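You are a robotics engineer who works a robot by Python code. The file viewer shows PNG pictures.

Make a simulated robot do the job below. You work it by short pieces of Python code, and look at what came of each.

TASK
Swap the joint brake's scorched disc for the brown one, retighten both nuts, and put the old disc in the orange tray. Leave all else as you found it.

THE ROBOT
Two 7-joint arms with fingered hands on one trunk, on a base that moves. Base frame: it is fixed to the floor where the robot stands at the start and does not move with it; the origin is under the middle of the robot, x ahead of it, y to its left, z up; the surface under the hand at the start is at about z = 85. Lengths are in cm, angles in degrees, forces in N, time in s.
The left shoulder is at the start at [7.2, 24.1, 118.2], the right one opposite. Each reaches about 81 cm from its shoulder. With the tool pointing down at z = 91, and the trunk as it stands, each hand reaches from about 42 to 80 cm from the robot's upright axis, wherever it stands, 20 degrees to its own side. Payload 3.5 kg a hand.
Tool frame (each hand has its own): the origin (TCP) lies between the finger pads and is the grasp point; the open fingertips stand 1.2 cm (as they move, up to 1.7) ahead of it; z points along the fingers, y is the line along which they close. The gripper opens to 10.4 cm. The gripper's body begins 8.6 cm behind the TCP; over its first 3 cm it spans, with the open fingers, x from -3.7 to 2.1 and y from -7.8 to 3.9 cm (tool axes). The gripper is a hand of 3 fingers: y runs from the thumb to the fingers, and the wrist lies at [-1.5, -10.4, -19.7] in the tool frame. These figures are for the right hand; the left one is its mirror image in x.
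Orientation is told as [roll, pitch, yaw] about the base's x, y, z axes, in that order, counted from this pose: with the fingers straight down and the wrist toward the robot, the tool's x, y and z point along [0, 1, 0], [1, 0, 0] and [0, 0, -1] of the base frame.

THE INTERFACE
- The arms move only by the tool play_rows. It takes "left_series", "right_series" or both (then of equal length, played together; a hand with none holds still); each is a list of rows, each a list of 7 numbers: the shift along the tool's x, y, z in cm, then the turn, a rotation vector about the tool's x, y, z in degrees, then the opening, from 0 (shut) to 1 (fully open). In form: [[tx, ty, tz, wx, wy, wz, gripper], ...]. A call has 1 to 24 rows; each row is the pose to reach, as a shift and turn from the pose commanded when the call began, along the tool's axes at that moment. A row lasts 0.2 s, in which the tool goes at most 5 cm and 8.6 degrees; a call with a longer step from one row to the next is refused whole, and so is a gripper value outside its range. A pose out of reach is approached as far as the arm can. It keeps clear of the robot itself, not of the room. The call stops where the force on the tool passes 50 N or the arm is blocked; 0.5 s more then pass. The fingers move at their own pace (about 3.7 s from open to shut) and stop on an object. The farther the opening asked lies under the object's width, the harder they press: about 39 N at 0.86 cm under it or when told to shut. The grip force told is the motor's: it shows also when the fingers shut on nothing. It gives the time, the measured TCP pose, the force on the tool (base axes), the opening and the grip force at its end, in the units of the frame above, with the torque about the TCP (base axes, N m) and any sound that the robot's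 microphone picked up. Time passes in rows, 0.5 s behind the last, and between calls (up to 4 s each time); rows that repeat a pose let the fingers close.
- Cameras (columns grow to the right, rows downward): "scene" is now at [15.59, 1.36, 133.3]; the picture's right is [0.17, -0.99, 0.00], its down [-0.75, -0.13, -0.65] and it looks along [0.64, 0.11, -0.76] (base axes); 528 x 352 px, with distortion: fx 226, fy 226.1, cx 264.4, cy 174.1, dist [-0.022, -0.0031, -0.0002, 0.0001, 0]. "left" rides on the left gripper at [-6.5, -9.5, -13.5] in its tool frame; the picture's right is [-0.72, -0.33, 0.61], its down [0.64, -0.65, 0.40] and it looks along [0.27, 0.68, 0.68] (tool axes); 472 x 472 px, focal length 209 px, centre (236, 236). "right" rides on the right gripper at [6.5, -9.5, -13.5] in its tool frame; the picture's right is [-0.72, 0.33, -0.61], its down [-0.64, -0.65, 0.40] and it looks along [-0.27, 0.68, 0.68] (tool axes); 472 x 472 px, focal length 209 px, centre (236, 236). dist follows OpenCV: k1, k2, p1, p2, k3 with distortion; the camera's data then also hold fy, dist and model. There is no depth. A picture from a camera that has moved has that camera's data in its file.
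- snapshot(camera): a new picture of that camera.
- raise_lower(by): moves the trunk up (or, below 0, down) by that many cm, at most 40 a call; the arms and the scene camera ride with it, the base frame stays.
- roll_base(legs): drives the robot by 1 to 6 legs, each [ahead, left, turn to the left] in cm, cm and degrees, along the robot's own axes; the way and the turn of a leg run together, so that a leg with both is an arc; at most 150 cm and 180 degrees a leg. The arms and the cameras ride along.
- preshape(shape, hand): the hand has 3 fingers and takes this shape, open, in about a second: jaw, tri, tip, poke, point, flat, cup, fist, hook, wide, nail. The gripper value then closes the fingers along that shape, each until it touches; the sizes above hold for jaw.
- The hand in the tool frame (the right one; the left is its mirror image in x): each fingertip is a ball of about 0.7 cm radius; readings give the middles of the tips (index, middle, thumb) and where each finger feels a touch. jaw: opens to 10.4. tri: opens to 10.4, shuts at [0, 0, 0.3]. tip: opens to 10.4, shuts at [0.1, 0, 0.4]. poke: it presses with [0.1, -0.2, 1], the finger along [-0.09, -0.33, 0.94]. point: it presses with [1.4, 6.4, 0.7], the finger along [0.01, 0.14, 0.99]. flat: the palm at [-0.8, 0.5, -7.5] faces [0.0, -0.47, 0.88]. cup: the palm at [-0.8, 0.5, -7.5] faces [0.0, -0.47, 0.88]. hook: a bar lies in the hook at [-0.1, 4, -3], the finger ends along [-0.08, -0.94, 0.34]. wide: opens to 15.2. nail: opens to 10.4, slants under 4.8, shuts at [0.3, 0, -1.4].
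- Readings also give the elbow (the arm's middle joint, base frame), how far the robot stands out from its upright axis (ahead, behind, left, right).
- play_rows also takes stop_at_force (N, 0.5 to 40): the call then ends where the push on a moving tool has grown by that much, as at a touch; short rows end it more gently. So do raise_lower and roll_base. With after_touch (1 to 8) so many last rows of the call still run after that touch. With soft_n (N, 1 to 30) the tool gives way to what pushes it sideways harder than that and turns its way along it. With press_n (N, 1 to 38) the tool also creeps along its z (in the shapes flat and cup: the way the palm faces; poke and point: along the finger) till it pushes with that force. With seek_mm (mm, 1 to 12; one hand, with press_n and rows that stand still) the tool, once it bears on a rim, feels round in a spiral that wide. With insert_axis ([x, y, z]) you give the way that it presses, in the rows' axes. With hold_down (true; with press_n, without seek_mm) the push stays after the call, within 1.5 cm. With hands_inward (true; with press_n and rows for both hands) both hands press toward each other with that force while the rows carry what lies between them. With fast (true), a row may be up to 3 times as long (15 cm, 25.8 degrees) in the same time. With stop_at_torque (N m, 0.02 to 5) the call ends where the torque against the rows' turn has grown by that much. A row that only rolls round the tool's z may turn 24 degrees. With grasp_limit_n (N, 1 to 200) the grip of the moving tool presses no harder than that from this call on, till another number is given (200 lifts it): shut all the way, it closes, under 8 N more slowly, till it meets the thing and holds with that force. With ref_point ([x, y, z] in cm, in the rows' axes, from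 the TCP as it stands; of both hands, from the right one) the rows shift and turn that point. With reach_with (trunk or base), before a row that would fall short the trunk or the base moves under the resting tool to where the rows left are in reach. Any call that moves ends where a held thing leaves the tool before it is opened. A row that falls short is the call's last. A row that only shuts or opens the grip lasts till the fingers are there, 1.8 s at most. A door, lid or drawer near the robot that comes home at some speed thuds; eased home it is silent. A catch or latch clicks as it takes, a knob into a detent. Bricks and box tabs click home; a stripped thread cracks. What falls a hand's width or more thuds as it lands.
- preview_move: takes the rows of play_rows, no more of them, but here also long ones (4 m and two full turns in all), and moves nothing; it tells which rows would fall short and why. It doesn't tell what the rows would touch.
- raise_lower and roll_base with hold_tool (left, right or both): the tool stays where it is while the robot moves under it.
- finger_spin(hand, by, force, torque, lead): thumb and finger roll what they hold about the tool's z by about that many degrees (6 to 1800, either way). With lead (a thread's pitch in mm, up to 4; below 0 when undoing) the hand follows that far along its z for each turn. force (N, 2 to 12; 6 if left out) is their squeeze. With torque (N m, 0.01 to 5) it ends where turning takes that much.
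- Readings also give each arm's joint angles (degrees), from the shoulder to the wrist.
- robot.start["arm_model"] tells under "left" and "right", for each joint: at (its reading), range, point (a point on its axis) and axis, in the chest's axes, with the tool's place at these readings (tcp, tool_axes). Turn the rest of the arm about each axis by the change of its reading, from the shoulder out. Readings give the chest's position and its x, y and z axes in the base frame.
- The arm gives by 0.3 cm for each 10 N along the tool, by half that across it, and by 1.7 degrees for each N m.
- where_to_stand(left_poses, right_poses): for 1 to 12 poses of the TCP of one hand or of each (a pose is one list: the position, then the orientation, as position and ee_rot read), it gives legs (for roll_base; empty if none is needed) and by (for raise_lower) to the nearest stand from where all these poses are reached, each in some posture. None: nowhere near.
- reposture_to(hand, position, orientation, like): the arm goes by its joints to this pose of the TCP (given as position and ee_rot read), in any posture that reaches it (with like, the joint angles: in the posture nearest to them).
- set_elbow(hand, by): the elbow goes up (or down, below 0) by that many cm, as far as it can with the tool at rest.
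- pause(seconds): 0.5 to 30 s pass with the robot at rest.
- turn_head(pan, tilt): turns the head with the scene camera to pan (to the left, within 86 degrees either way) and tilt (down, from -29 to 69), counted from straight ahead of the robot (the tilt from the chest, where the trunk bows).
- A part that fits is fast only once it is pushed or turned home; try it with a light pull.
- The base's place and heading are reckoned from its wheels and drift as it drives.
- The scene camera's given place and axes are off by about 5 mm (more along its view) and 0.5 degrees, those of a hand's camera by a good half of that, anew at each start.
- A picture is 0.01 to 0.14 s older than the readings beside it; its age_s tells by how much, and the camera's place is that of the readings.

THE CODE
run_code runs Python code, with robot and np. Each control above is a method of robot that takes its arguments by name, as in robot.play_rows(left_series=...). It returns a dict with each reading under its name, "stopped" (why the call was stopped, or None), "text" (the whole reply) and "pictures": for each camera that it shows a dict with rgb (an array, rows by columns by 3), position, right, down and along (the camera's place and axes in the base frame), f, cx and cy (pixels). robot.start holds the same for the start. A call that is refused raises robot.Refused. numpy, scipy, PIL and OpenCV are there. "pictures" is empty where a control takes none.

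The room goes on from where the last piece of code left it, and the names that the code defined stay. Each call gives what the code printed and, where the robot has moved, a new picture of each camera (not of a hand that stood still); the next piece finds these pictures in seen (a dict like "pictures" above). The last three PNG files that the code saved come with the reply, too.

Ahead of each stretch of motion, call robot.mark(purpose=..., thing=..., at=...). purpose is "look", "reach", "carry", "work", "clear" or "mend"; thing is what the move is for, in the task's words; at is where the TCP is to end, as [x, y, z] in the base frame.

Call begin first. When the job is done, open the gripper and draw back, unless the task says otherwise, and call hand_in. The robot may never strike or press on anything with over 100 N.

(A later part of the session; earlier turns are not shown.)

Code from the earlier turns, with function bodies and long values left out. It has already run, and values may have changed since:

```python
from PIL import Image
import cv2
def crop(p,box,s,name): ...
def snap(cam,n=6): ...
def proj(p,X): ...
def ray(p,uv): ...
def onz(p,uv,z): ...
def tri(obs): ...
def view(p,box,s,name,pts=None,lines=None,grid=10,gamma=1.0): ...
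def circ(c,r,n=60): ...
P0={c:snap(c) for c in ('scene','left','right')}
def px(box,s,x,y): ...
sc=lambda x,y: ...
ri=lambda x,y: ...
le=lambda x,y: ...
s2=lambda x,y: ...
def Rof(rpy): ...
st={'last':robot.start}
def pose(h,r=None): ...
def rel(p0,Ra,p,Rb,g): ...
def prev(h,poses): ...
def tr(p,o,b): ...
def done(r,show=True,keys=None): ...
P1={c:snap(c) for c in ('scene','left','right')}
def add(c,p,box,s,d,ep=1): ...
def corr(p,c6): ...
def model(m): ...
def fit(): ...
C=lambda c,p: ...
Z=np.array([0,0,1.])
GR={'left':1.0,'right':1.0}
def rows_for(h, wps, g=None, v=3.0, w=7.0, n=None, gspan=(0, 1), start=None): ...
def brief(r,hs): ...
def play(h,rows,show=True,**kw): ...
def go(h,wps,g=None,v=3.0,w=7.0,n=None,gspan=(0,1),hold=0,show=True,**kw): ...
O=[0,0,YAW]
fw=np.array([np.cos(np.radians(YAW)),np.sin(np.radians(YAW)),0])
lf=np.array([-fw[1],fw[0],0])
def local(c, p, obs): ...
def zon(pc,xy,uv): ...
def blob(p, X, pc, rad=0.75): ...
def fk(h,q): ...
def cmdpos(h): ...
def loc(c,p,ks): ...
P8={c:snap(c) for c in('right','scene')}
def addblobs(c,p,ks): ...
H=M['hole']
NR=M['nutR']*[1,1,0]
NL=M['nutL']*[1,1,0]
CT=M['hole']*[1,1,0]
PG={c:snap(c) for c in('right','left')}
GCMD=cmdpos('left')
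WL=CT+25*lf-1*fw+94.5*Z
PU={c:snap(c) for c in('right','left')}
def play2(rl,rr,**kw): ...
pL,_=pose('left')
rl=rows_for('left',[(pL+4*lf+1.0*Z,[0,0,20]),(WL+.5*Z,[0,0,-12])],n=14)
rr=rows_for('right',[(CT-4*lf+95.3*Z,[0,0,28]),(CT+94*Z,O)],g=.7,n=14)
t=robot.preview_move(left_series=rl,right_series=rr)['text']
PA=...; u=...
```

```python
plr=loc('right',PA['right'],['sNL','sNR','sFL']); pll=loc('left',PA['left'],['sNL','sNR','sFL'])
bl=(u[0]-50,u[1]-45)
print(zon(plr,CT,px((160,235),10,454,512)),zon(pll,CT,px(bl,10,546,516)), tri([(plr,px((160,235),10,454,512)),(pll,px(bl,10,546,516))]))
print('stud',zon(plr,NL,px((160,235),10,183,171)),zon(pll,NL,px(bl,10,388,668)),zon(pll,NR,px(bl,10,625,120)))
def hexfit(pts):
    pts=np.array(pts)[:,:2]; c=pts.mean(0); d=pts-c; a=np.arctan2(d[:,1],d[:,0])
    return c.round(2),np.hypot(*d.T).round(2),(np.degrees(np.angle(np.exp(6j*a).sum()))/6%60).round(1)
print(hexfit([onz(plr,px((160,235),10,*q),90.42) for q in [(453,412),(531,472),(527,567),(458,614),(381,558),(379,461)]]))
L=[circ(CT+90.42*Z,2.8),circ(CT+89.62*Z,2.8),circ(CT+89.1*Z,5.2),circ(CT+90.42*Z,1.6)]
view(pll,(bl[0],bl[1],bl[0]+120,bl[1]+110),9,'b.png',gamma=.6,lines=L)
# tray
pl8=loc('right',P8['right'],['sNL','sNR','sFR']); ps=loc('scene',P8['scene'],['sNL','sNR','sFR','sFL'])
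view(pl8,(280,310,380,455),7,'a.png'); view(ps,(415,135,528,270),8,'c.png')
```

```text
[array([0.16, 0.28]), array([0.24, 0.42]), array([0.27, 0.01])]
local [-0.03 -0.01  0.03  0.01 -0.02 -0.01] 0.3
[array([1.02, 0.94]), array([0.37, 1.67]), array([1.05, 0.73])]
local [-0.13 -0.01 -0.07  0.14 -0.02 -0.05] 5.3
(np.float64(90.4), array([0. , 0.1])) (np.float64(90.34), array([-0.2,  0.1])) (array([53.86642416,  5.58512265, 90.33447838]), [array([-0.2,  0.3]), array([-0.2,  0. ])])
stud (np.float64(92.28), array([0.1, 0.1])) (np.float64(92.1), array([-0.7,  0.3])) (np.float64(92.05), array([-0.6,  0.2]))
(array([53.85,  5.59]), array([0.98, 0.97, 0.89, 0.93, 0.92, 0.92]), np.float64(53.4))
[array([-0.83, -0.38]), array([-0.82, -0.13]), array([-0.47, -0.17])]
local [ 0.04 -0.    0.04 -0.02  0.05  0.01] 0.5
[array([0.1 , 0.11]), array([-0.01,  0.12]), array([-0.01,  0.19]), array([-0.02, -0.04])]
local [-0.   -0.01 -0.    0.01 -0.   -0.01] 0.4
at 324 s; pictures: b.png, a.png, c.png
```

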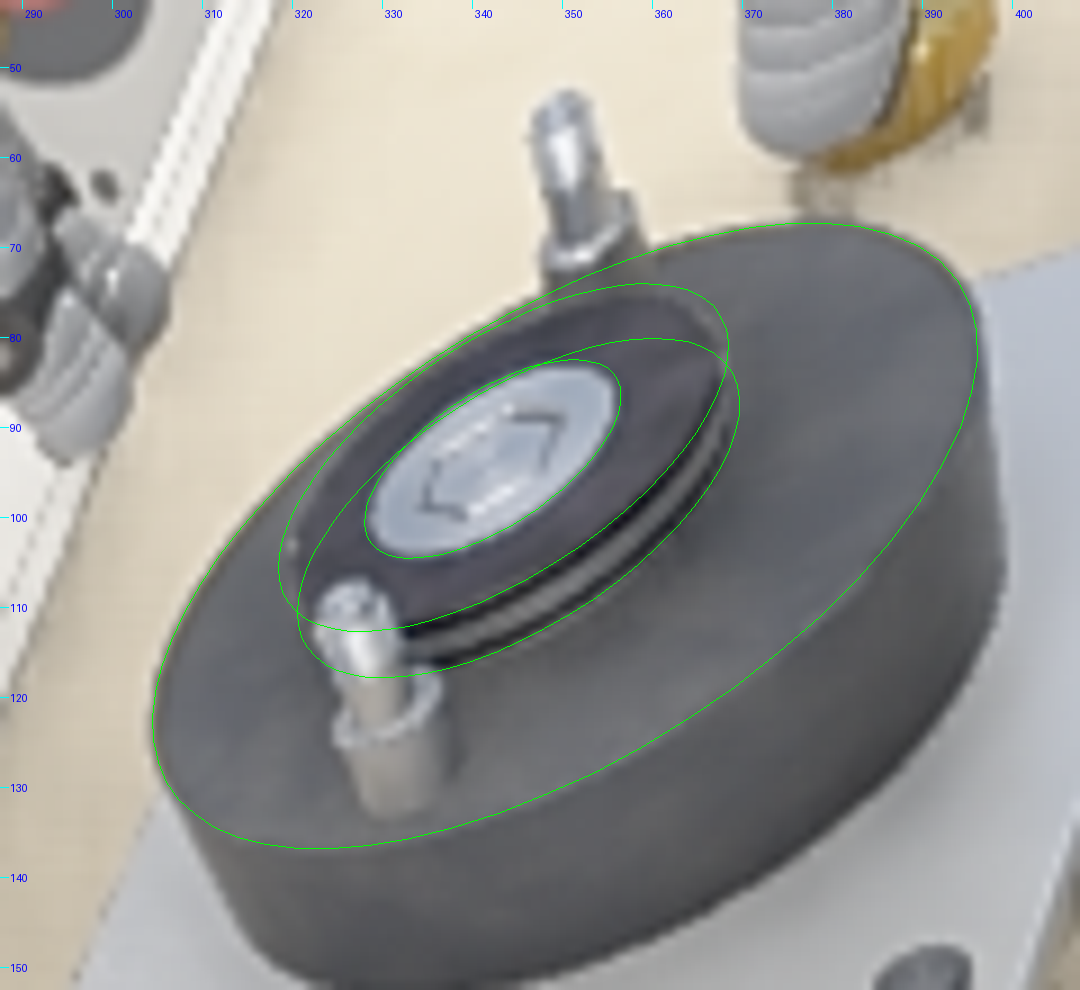

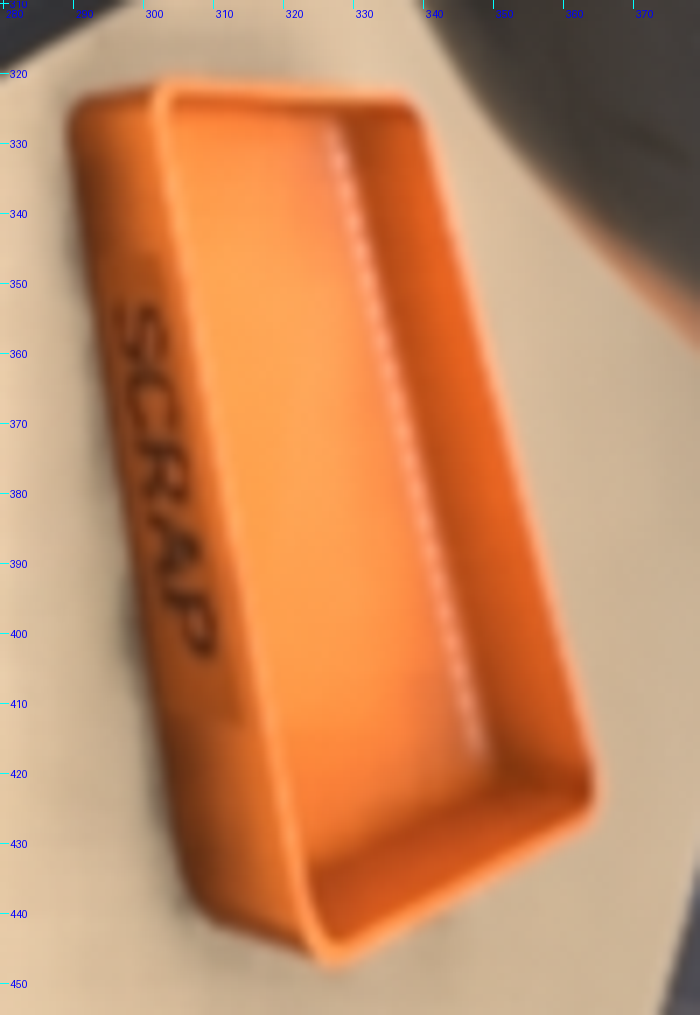

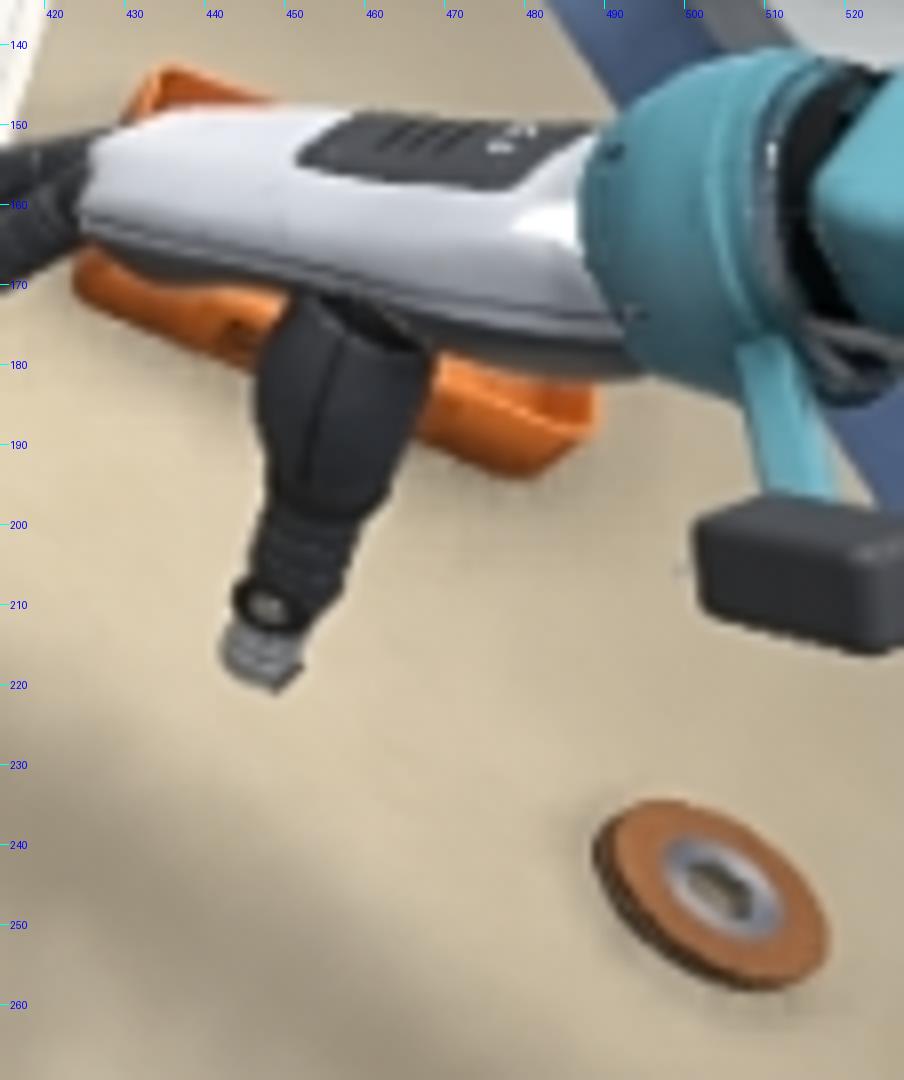

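```python
q=lambda x,y:px((280,310),7,x,y); qs=lambda x,y:px((415,135),8,x,y)
print(tri([(pl8,q(412,103)),(ps,qs(168,68))]), tri([(pl8,q(330,962)),(ps,qs(540,425))]))
for z in (88.0,88.5): print([onz(pl8,q(*a),z).round(1) for a in [(155,82),(418,100),(602,815),(318,972)]])
print([onz(pl8,q(*a),85.1).round(1) for a in [(62,103),(188,915)]])
print('new disc',onz(ps,qs(721,889),85.9))
pm,Ra=pose('right'); start=((pm+cmdpos('right'))/2,Ra)
rows=rows_for('right',[(CT+90.37*Z+.05*fw,O)],g=0.62,v=.9,start=start)
r=play('right',rows,stop_at_force=4)
if not r['stopped']:
    r=play('right',[[0,0,0,0,0,0,0.3]]*3,grasp_limit_n=12)
    PB={c:snap(c) for c in('right','left')}; GD=pose('right')
    view(PB['right'],(170,220,280,330),9,'a.png',gamma=.6)
    view(PB['left'],(bl[0],bl[1],bl[0]+120,bl[1]+110),9,'b.png',gamma=.6)
```

```text
(array([ 90.83781223, -19.22524147,  88.02782776]), [array([-0.1,  0. ]), array([ 0.1, -0. ])]) (array([ 89.73471907, -37.31640373,  80.20099294]), [array([-3.7, -3.4]), array([ 2.6, -0.8])])
[array([ 79.7, -18.6,  88. ]), array([ 91.3, -19.2,  88. ]), array([ 90.7, -33.9,  88. ]), array([ 79.3, -33.5,  88. ])]
[array([ 79. , -18.7,  88.5]), array([ 90.3, -19.2,  88.5]), array([ 89.7, -33.6,  88.5]), array([ 78.6, -33.2,  88.5])]
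[array([ 79.9, -18.8,  85.1]), array([ 79.5, -33.4,  85.1])]
new disc [ 65.40836184 -37.8837433   85.9       ]
time: 325.6
right_position: [53.9, 5.81, 90.45]
right_ee_rot: [0.1, -0.3, 22.9]
right_ft_force: [1.1, -0.5, 1.0]
right_moment: [-0.01, -0.07, -0.05]
right_opening: 6.41
right_finger_force: 0.1
right_shape: tri
right_fingertips: [[0.77, 3.89, 0.44], [-0.92, 3.88, 0.46], [0.07, -4.11, 0.33]]
right_touch: [-, [-1.16, 4.01, 1.23], -]
right_joint angles: [77.8, 21.5, -84.2, 108.8, 34.4, -90.8, 84.1]
right_elbow: [51.14, -27.16, 108.81]
right joints allow a turn about the tool's z of: [110.0, -180.0]
--
time: 326.9
right_position: [53.83, 5.69, 90.3]
right_ee_rot: [0.1, -0.1, 23.0]
right_ft_force: [-0.7, 0.3, 1.6]
right_mean force: [0.1, -0.01, 2.17]
right_moment: [-0.02, 0.02, 0.02]
right_opening: 4.66
right_finger_force: 11.9
right_shape: tri
right_fingertips: [[0.93, 2.94, 0.37], [-0.87, 2.93, 0.36], [0.03, -3.28, 0.33]]
right_touch: [[0.68, 2.45, 0.4], [-0.94, 2.5, 0.43], [0.04, -2.88, 0.4]]
right_joint angles: [77.8, 21.4, -84.1, 108.8, 34.6, -90.8, 84.0]
right_elbow: [51.14, -27.16, 108.81]
right joints allow a turn about the tool's z of: [110.0, -180.0]
--
at 327 s; pictures: scene, right, a.png, b.png
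```

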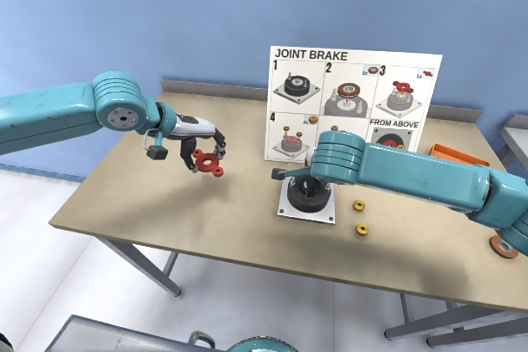

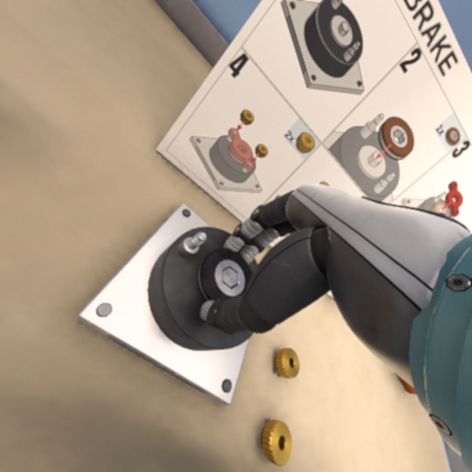

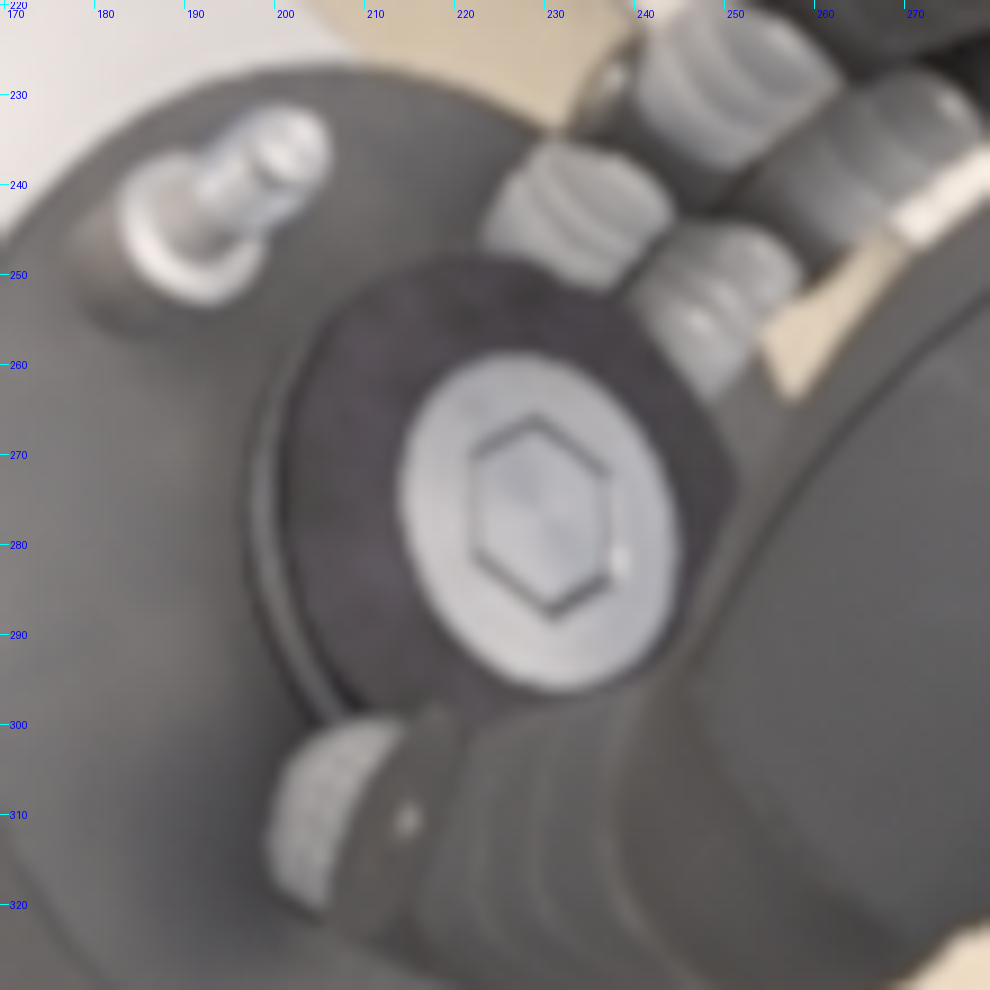

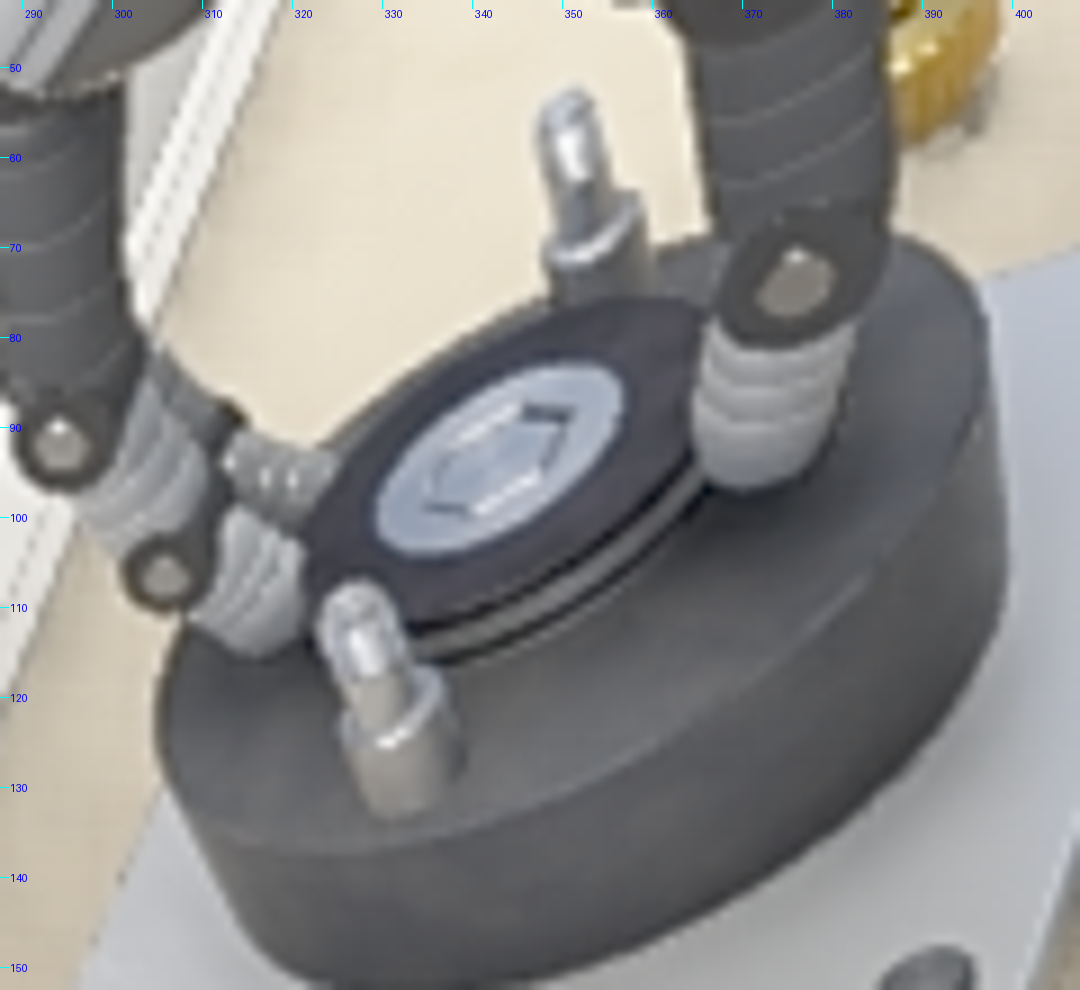

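```python
TR=np.array([85.1,-26.4,0])
robot.mark(purpose='carry',thing='scorched disc (to the orange tray)',at=list(TR+86.6*Z))
GDC=cmdpos('right'); print(GDC)
r=play('right',[[0,0,-z,0,0,0,.3] for z in (.2,.5,.9,1.4,1.9,2.4,2.9,3.4)],stop_at_force=7)
PC_={c:snap(c) for c in('right','left')}; UD=pose('right')
view(PC_['right'],(170,220,280,330),9,'a.png',gamma=.6)
view(PC_['left'],(bl[0],bl[1]-10,bl[0]+120,bl[1]+100),9,'b.png',gamma=.6)
for y in (20,35,45,55,70): print(y,prev('right',[(TR+90*Z,[0,0,y]),(TR+86.4*Z,[0,0,y])]).split('\n')[0])
```

```text
[53.86371397  5.59378212 90.35945788]
time: 328.9
right_position: [53.96, 5.6, 93.79]
right_ee_rot: [0.1, -0.2, 23.0]
right_ft_force: [0.8, 0.3, -0.4]
right_moment: [-0.02, 0.0, 0.02]
right_opening: 4.7
right_finger_force: 12.0
right_shape: tri
right_fingertips: [[0.93, 2.94, 0.37], [-0.87, 2.93, 0.36], [0.03, -3.28, 0.33]]
right_touch: [[0.67, 2.52, 0.44], [-0.85, 2.48, 0.35], [0.02, -2.86, 0.33]]
right_joint angles: [81.8, 21.5, -81.9, 110.5, 39.1, -93.9, 83.6]
right_elbow: [51.61, -26.82, 110.83]
right joints allow a turn about the tool's z of: [110.0, -180.0]
--
20 every row is in reach
35 every row is in reach
45 every row is in reach
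55 right hand would fall short: row 1, 2 (row 1: the arm is stretched; short by 0.4 cm and 0.0 degrees; the last pose is in reach with the trunk moved by -15.0 cm; with reach_with the robot looks for a place from which the rows are in reach)
70 right hand would fall short: row 1, 2 (row 1: the arm is stretched; short by 3.2 cm and 3.0 degrees; the last pose is in reach with the trunk moved by -10.0 cm; with reach_with the robot looks for a place from which the rows are in reach)
at 329 s; pictures: scene, right, a.png, b.png
```

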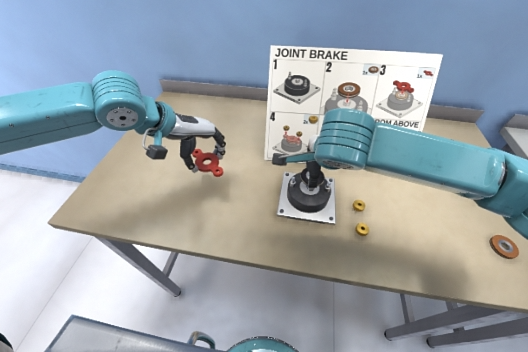

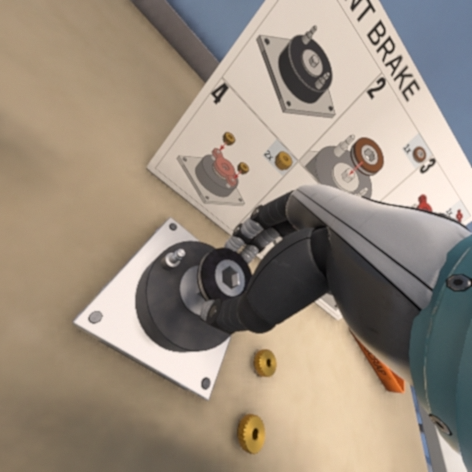

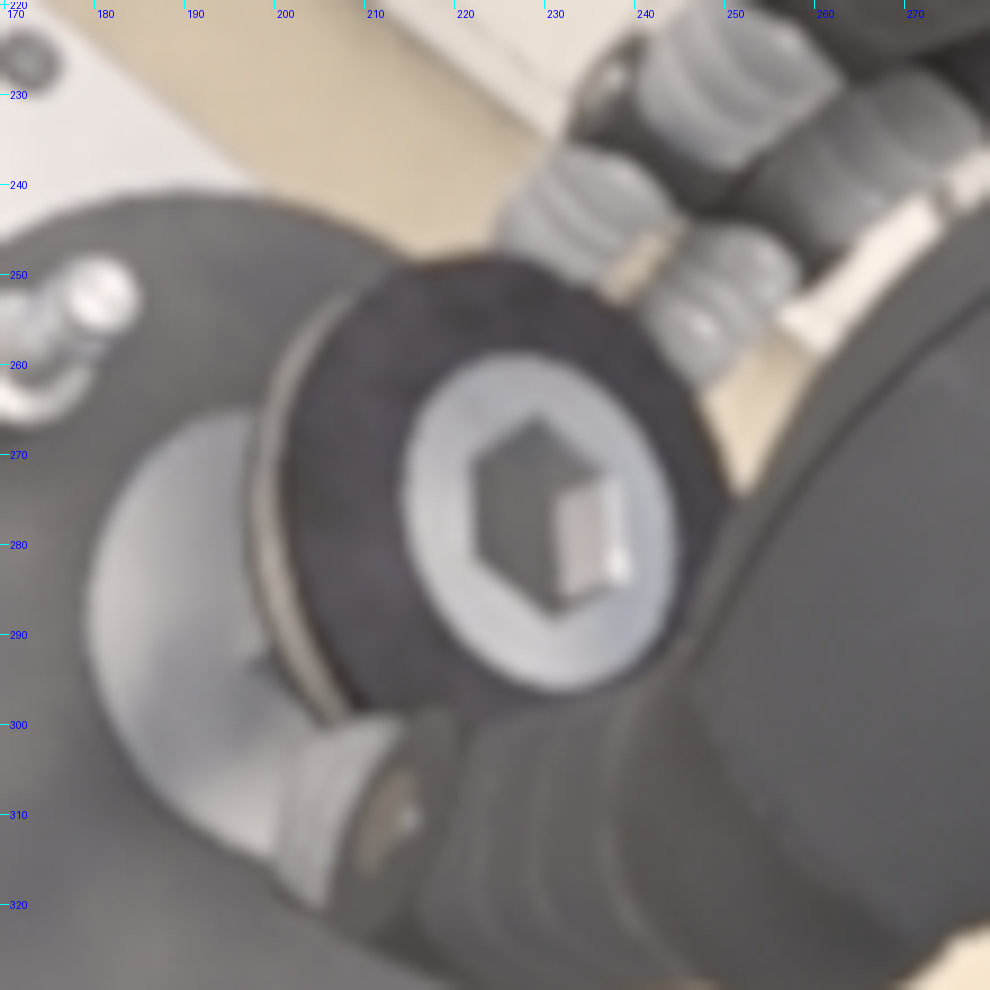

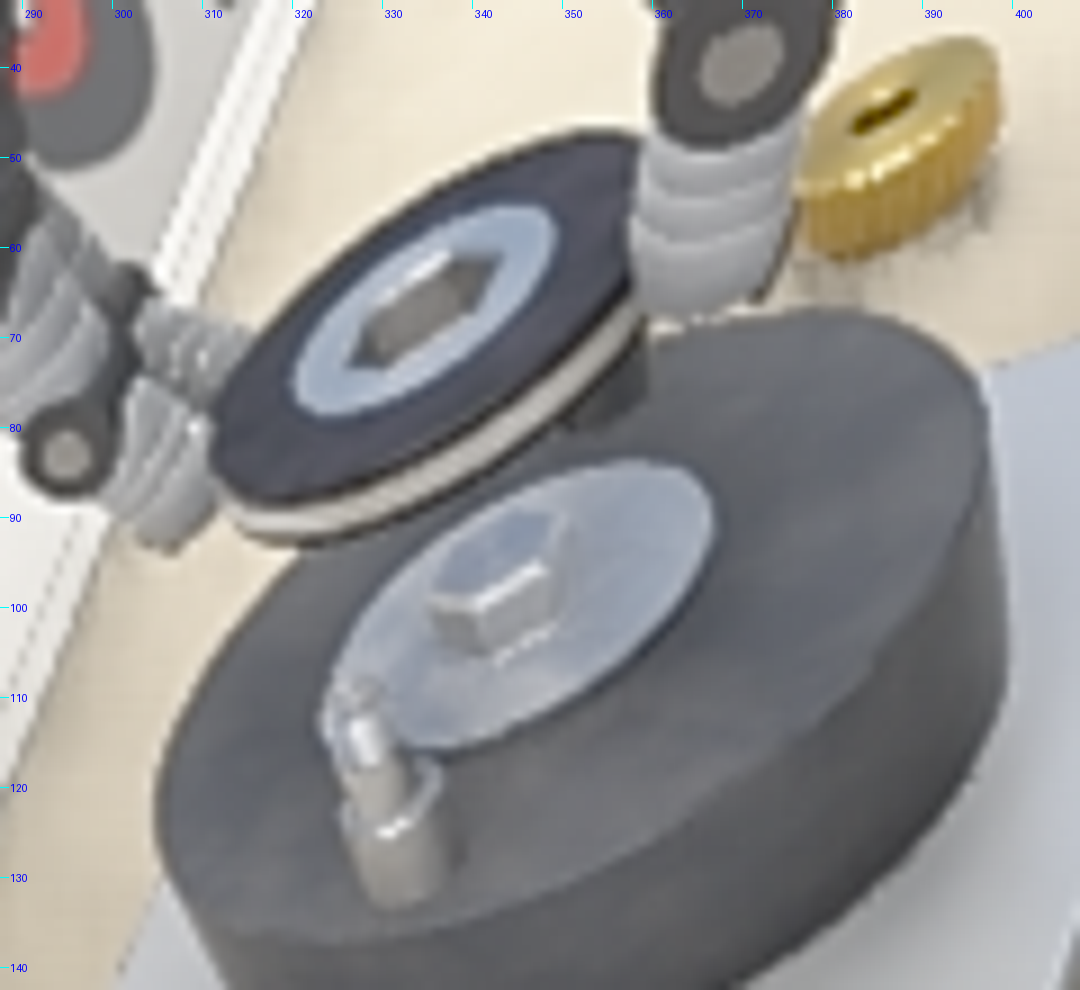

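```python
p0,_=pose('right')
rows=rows_for('right',[(p0-3*lf+1.0*Z,[0,0,24]),([69,-20,95.5],[0,0,33]),([81,-26.2,93.5],[0,0,39]),(TR+90.0*Z,[0,0,40])],v=3.0)
t=robot.preview_move(right_series=rows)['text']; print(t,len(rows))
if 'every row' in t:
    r=play('right',rows)
    PT={c:snap(c) for c in('right','scene','left')}
    pc=C('right',PT['right'])
    rim=np.array([[79.7,-18.6,88],[91.3,-19.2,88],[90.7,-33.9,88],[79.3,-33.5,88],[79.7,-18.6,88]])
    view(pc,(110,170,330,400),4.5,'a.png',lines=[rim,circ(TR+85.4*Z,2.7)])
```

```text
every row is in reach
right fingertips at the last pose, as now bent (base frame): [[86.7, -23.7, 89.6], [88.0, -25.0, 89.6], [82.6, -28.4, 89.7]] 22
time: 333.8
right_position: [85.09, -26.19, 90.0]
right_ee_rot: [0.1, 0.1, 39.9]
right_ft_force: [0.2, -0.7, -0.8]
right_moment: [0.01, -0.02, -0.03]
right_opening: 4.62
right_finger_force: 12.3
right_shape: tri
right_fingertips: [[0.93, 2.94, 0.37], [-0.87, 2.93, 0.36], [0.15, -3.34, 0.31]]
right_touch: [[0.73, 2.4, 0.45], [-0.85, 2.54, 0.34], [0.02, -2.73, 0.28]]
right_joint angles: [79.9, 45.6, -68.7, 41.5, 92.8, -52.4, -29.2]
right_elbow: [50.72, -39.59, 112.43]
right joints allow a turn about the tool's z of: [100.0, -10.0]
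--
at 334 s; pictures: scene, right, a.png
```

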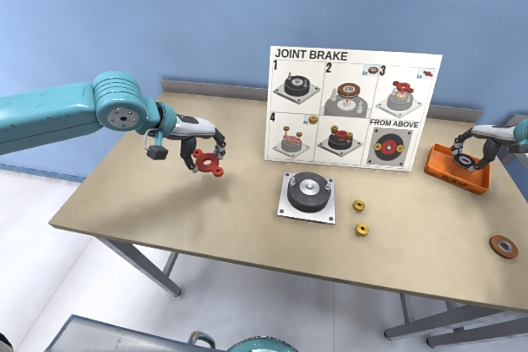

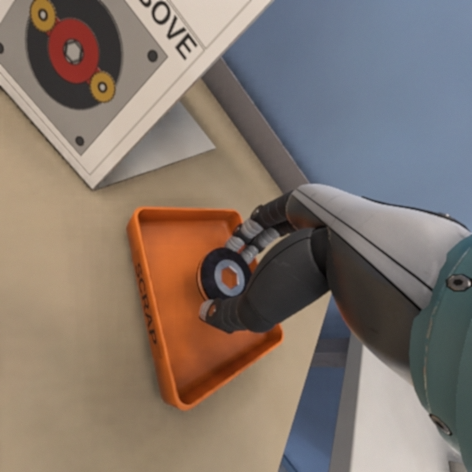

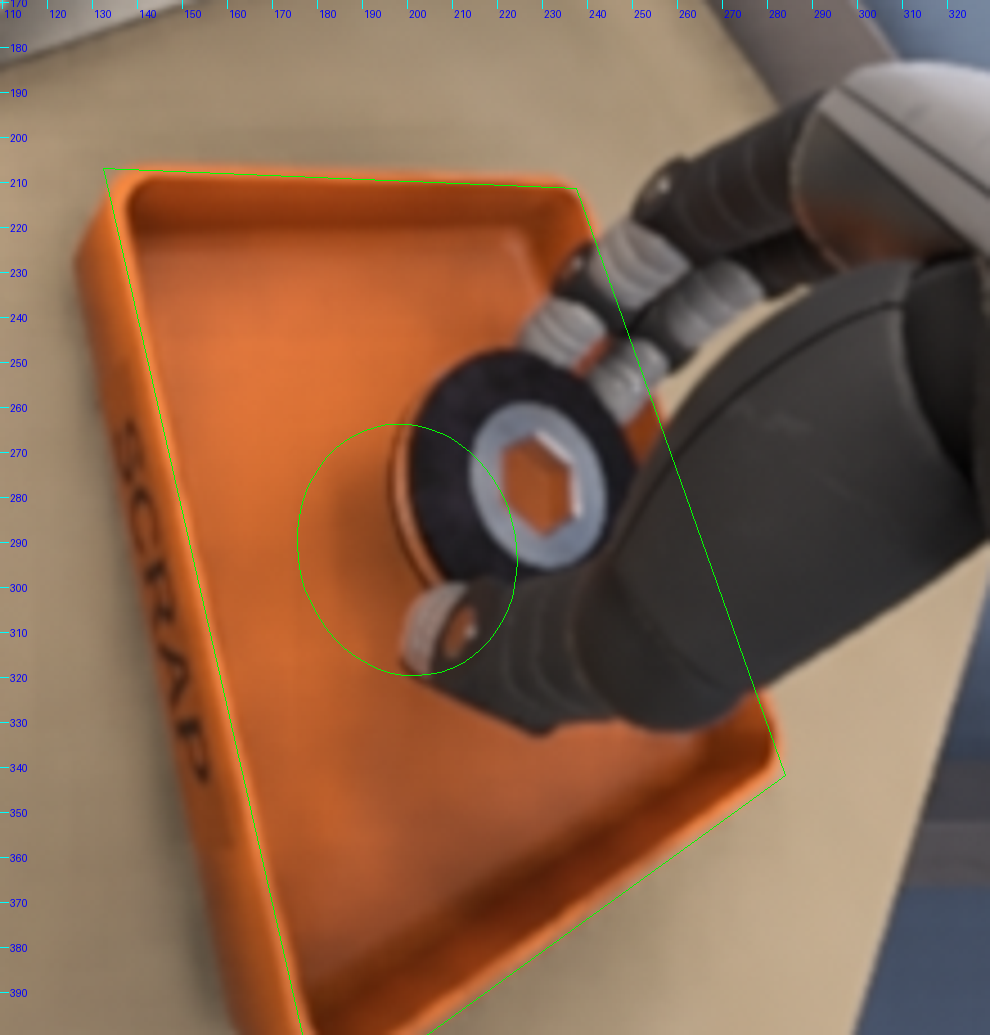

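```python
r=play('right',[[0,0,z,0,0,0,.3] for z in (.5,1,1.5,2,2.5,2.9,3.2,3.45,3.7)],stop_at_force=2.5)
def rect(pc,c,z,half=3.2,n=480,gamma=.8):
    g=np.linspace(half,-half,n); Y,X=np.meshgrid(g,g)  # up = +x, left = +y
    uv=proj(pc,np.stack([c[0]+X.ravel(),c[1]+Y.ravel(),np.full(X.size,z)],1)).astype(np.float32)
    im=cv2.remap(pc['rgb'].astype(np.float32),uv[:,0].reshape(n,n),uv[:,1].reshape(n,n),cv2.INTER_CUBIC)
    return ((np.clip(im,0,255)/255)**gamma*255).astype(np.uint8)
ND=np.array([65.41,-37.88,0])
ims=[rect(C('scene',p),ND,85.9) for p in (P0['scene'],P8['scene'],PT['scene'])]+[rect(C('right',P1['right']),ND,85.9)]
Image.fromarray(np.vstack([np.hstack(ims[:2]),np.hstack(ims[2:])])).save('a.png')
```

```text
time: 336.4
right_position: [85.04, -26.4, 86.68]
right_ee_rot: [0.0, 0.2, 40.3]
right_ft_force: [0.1, 0.2, 0.7]
right_moment: [0.04, -0.06, -0.01]
right_opening: 4.65
right_finger_force: 11.9
right_shape: tri
right_fingertips: [[0.93, 2.94, 0.37], [-0.93, 2.89, 0.39], [0.15, -3.34, 0.31]]
right_touch: [[0.74, 2.4, 0.46], [-0.92, 2.46, 0.49], [0.02, -2.78, 0.26]]
right_joint angles: [76.6, 42.3, -66.6, 35.2, 94.3, -49.9, -35.1]
right_elbow: [50.86, -38.02, 110.79]
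right joints allow a turn about the tool's z of: [90.0, 0.0]
stopped in row 9 (right hand): the force on the tool changed by as much as was asked; the commanded pose now lies on the row's line, as far along as the tool got
--
at 336 s; pictures: scene, right, a.png
```

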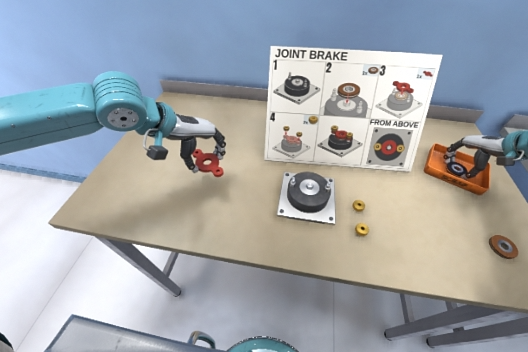

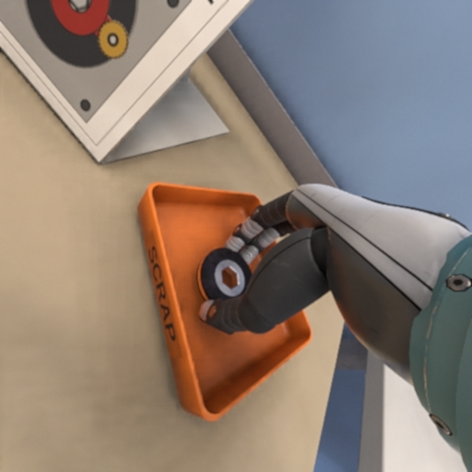

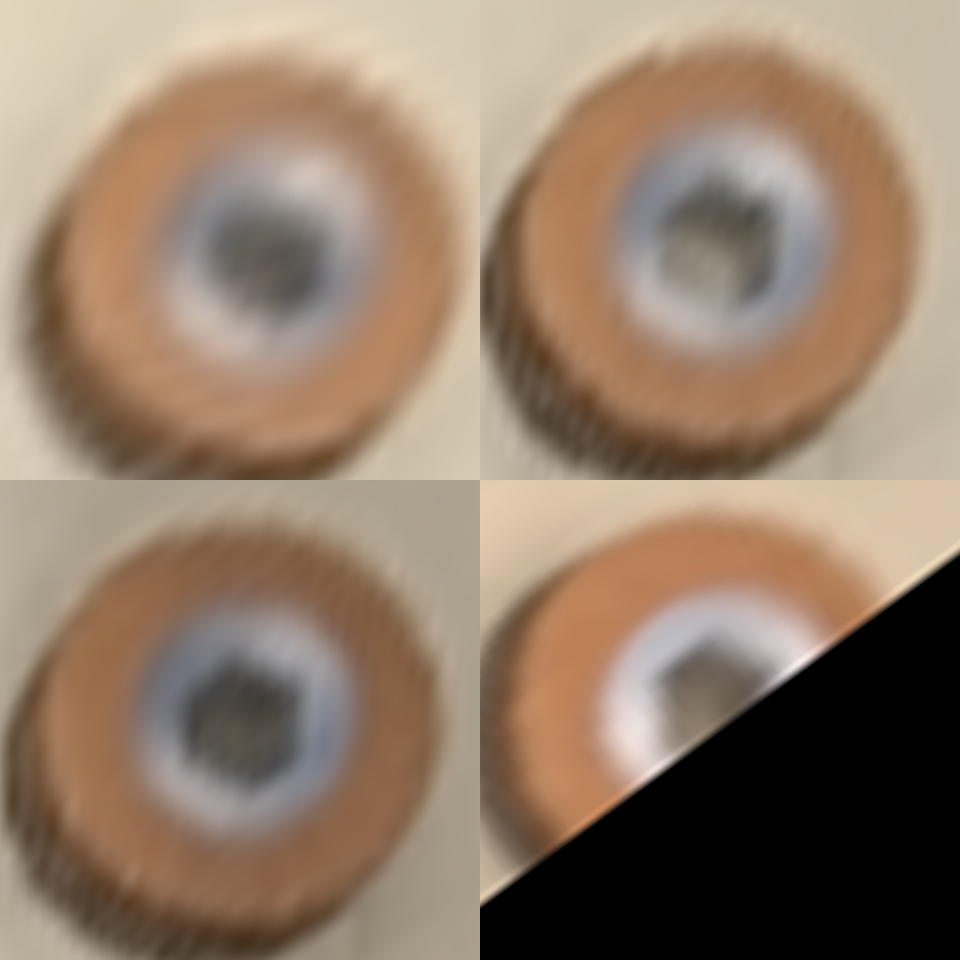

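```python
robot.mark(purpose='clear',thing='scorched disc in the orange tray',at=list(TR+90*Z))
r=play('right',[[0,0,0,0,0,0,0.58]],show=False)
robot.mark(purpose='reach',thing='brown disc',at=list(ND+86.2*Z))
p0,_=pose('right')
r=go('right',[(p0+4.2*Z,[0,0,40]),([80,-29.5,92.5],[0,0,38]),(ND+[2,1,91],[0,0,34]),(ND+88.8*Z,[0,0,34])],g=.66,gspan=(.3,1),v=2.2)
PD={c:snap(c) for c in('right','scene')}
pc=C('right',PD['right'])
Image.fromarray(rect(pc,ND,85.9,n=800)).save('a.png')
view(PD['scene'],(400,125,528,270),7,'c.png')
```

```text
time: 341.3
right_position: [65.41, -37.62, 88.65]
right_ee_rot: [0.1, -0.3, 34.0]
right_ft_force: [-0.5, 0.0, 0.2]
right_moment: [0.01, -0.02, -0.01]
right_opening: 6.78
right_finger_force: 0.2
right_shape: tri
right_fingertips: [[0.95, 4.1, 0.38], [-0.89, 4.13, 0.44], [0.03, -4.23, 0.29]]
right_joint angles: [58.5, 94.9, -73.2, 107.0, 83.5, -30.2, 4.4]
right_elbow: [35.57, -57.79, 119.16]
right joints allow a turn about the tool's z of: [0.0, 0.0]
--
at 341 s; pictures: scene, right, a.png, c.png
```

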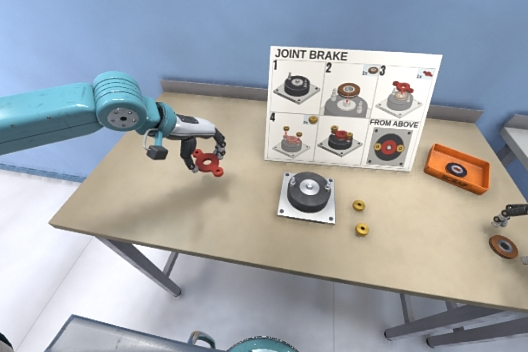

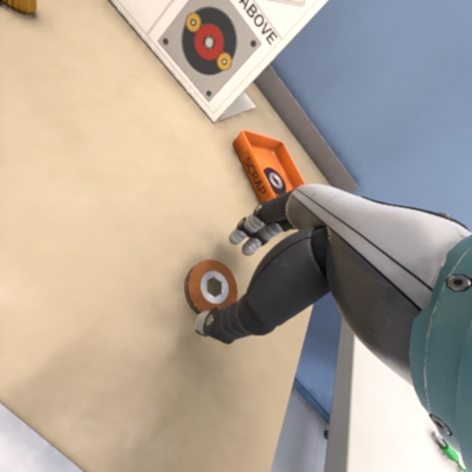

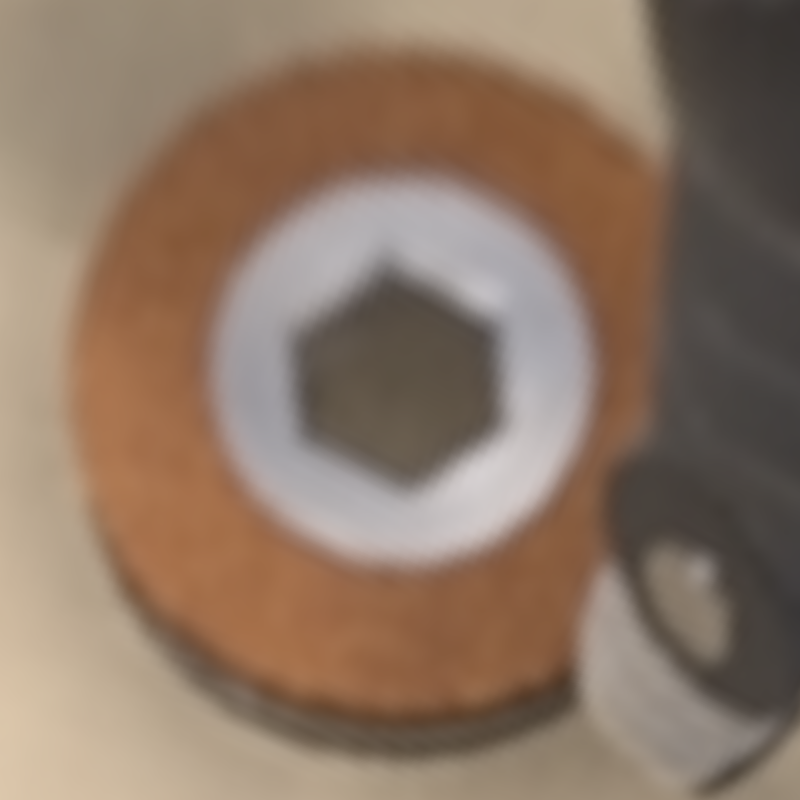

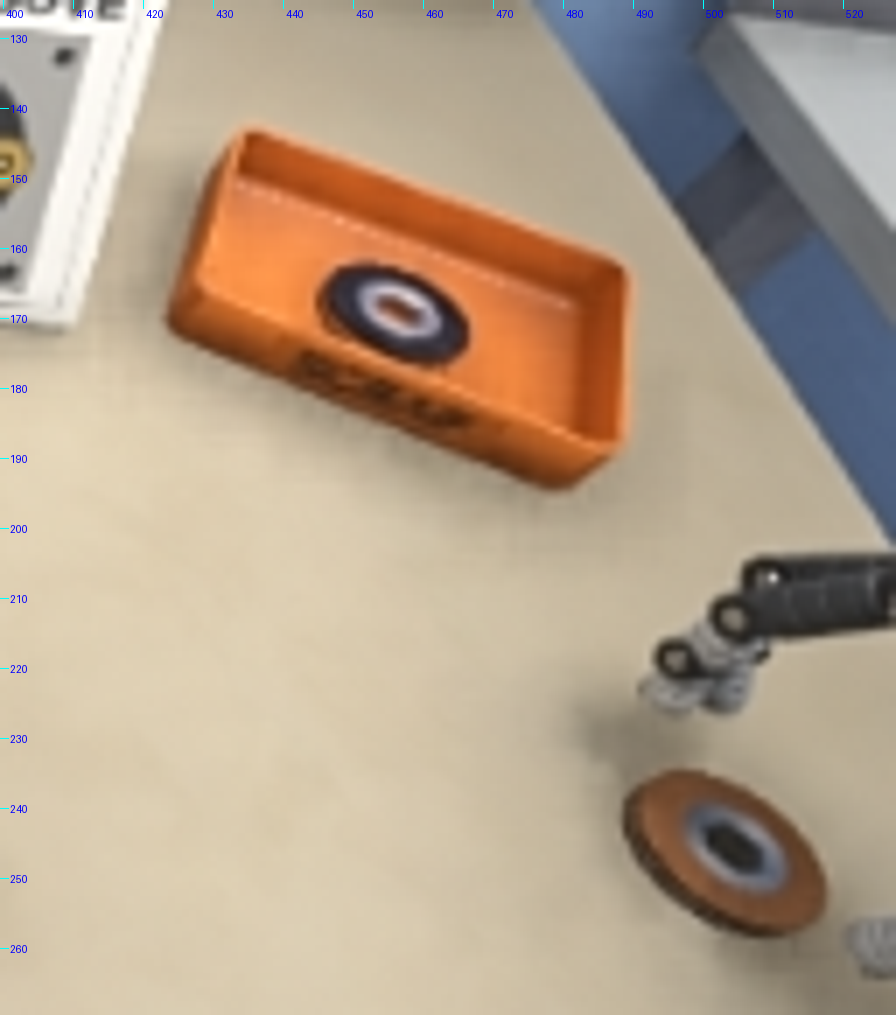

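```python
ND=np.array([65.62,-37.9,0]); yd=np.array([np.cos(np.radians(34)),np.sin(np.radians(34)),0])
pm,Ra=pose('right'); cm=cmdpos('right'); print(pm,cm); start=((pm+cm)/2,Ra)
T=ND+.12*yd
rows=rows_for('right',[(T+87.3*Z,[0,0,33.7]),(T+85.9*Z,[0,0,33.7])],g=0.6,n=9,start=start,gspan=(0,.5))
r=play('right',rows,stop_at_force=3)
PE={c:snap(c) for c in('right',)}
view(PE['right'],(170,220,280,330),9,'a.png',gamma=.7)
```

```text
[ 65.41 -37.62  88.65] [ 65.4467673  -37.72134382  88.64448004]
time: 343.9
right_position: [65.72, -37.77, 86.14]
right_ee_rot: [-0.4, 0.1, 33.4]
right_ft_force: [1.0, -0.8, 1.7]
right_moment: [-0.01, -0.05, 0.01]
right_opening: 6.29
right_finger_force: 0.0
right_shape: tri
right_fingertips: [[0.96, 3.83, 0.37], [-0.93, 3.95, 0.38], [-0.03, -3.8, 0.35]]
right_touch: [-, [-1.12, 3.93, 1.19], -]
right_joint angles: [56.4, 92.4, -74.5, 104.4, 80.3, -27.5, 6.1]
right_elbow: [36.0, -57.22, 118.11]
right joints allow a turn about the tool's z of: [0.0, 0.0]
stopped in row 9 (right hand): the force on the tool changed by as much as was asked; the commanded pose now lies on the row's line, as far along as the tool got
--
at 344 s; pictures: scene, right, a.png
```

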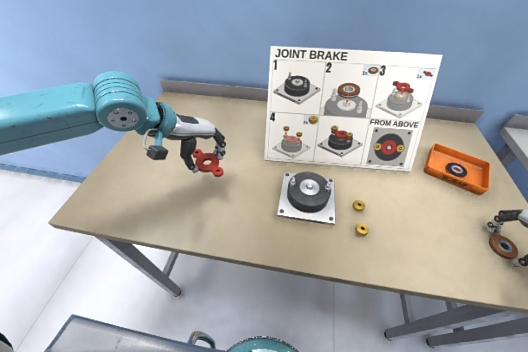

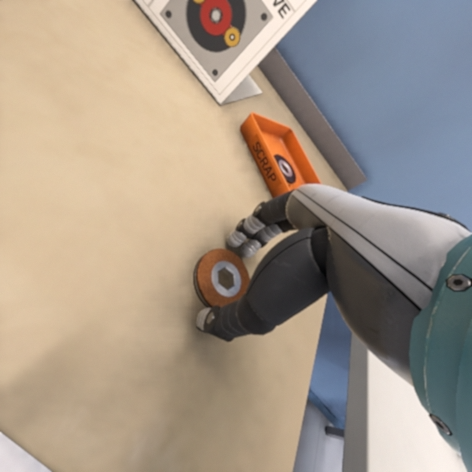

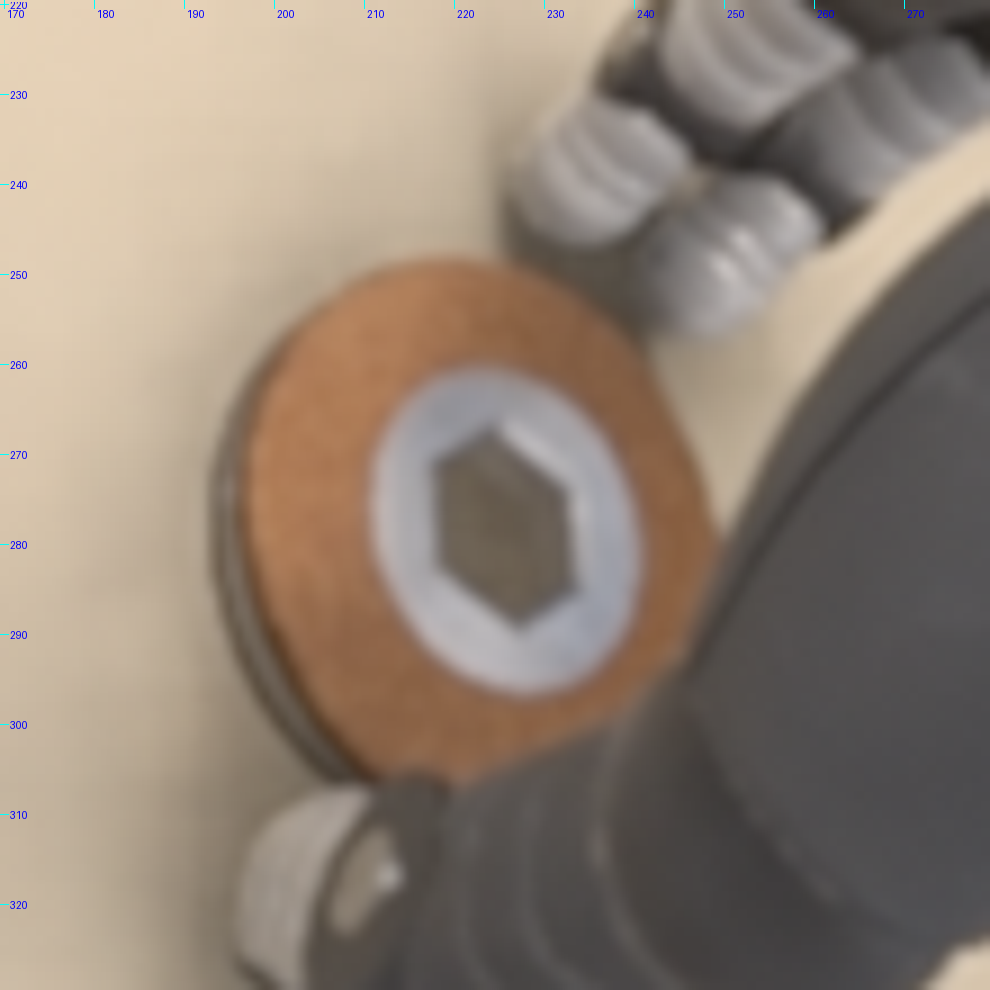

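```python
r=play('right',[[0,0,0,0,0,0,0.6]]*3+[[0,0,0,0,0,0,0.3]]*3,grasp_limit_n=12,press_n=6)
PF={c:snap(c) for c in('right',)}
view(PF['right'],(170,220,280,330),9,'a.png',gamma=.7)
```

```text
time: 345.9
right_position: [65.7, -37.74, 86.1]
right_ee_rot: [-0.2, 0.0, 33.4]
right_ft_force: [-0.3, 0.0, 5.2]
right_mean force: [0.04, -0.12, 5.35]
right_moment: [0.07, 0.0, 0.02]
right_opening: 4.75
right_finger_force: 12.0
right_shape: tri
right_fingertips: [[0.79, 3.0, 0.37], [-0.92, 3.0, 0.28], [-0.02, -3.3, 0.24]]
right_touch: [[1.06, 2.84, 0.68], [-0.7, 2.63, 0.29], [0.01, -2.8, 0.39]]
right_joint angles: [56.3, 92.4, -74.6, 104.3, 80.5, -27.3, 6.0]
right_elbow: [36.0, -57.22, 118.11]
right joints allow a turn about the tool's z of: [0.0, 0.0]
--
at 346 s; pictures: scene, right, a.png
```

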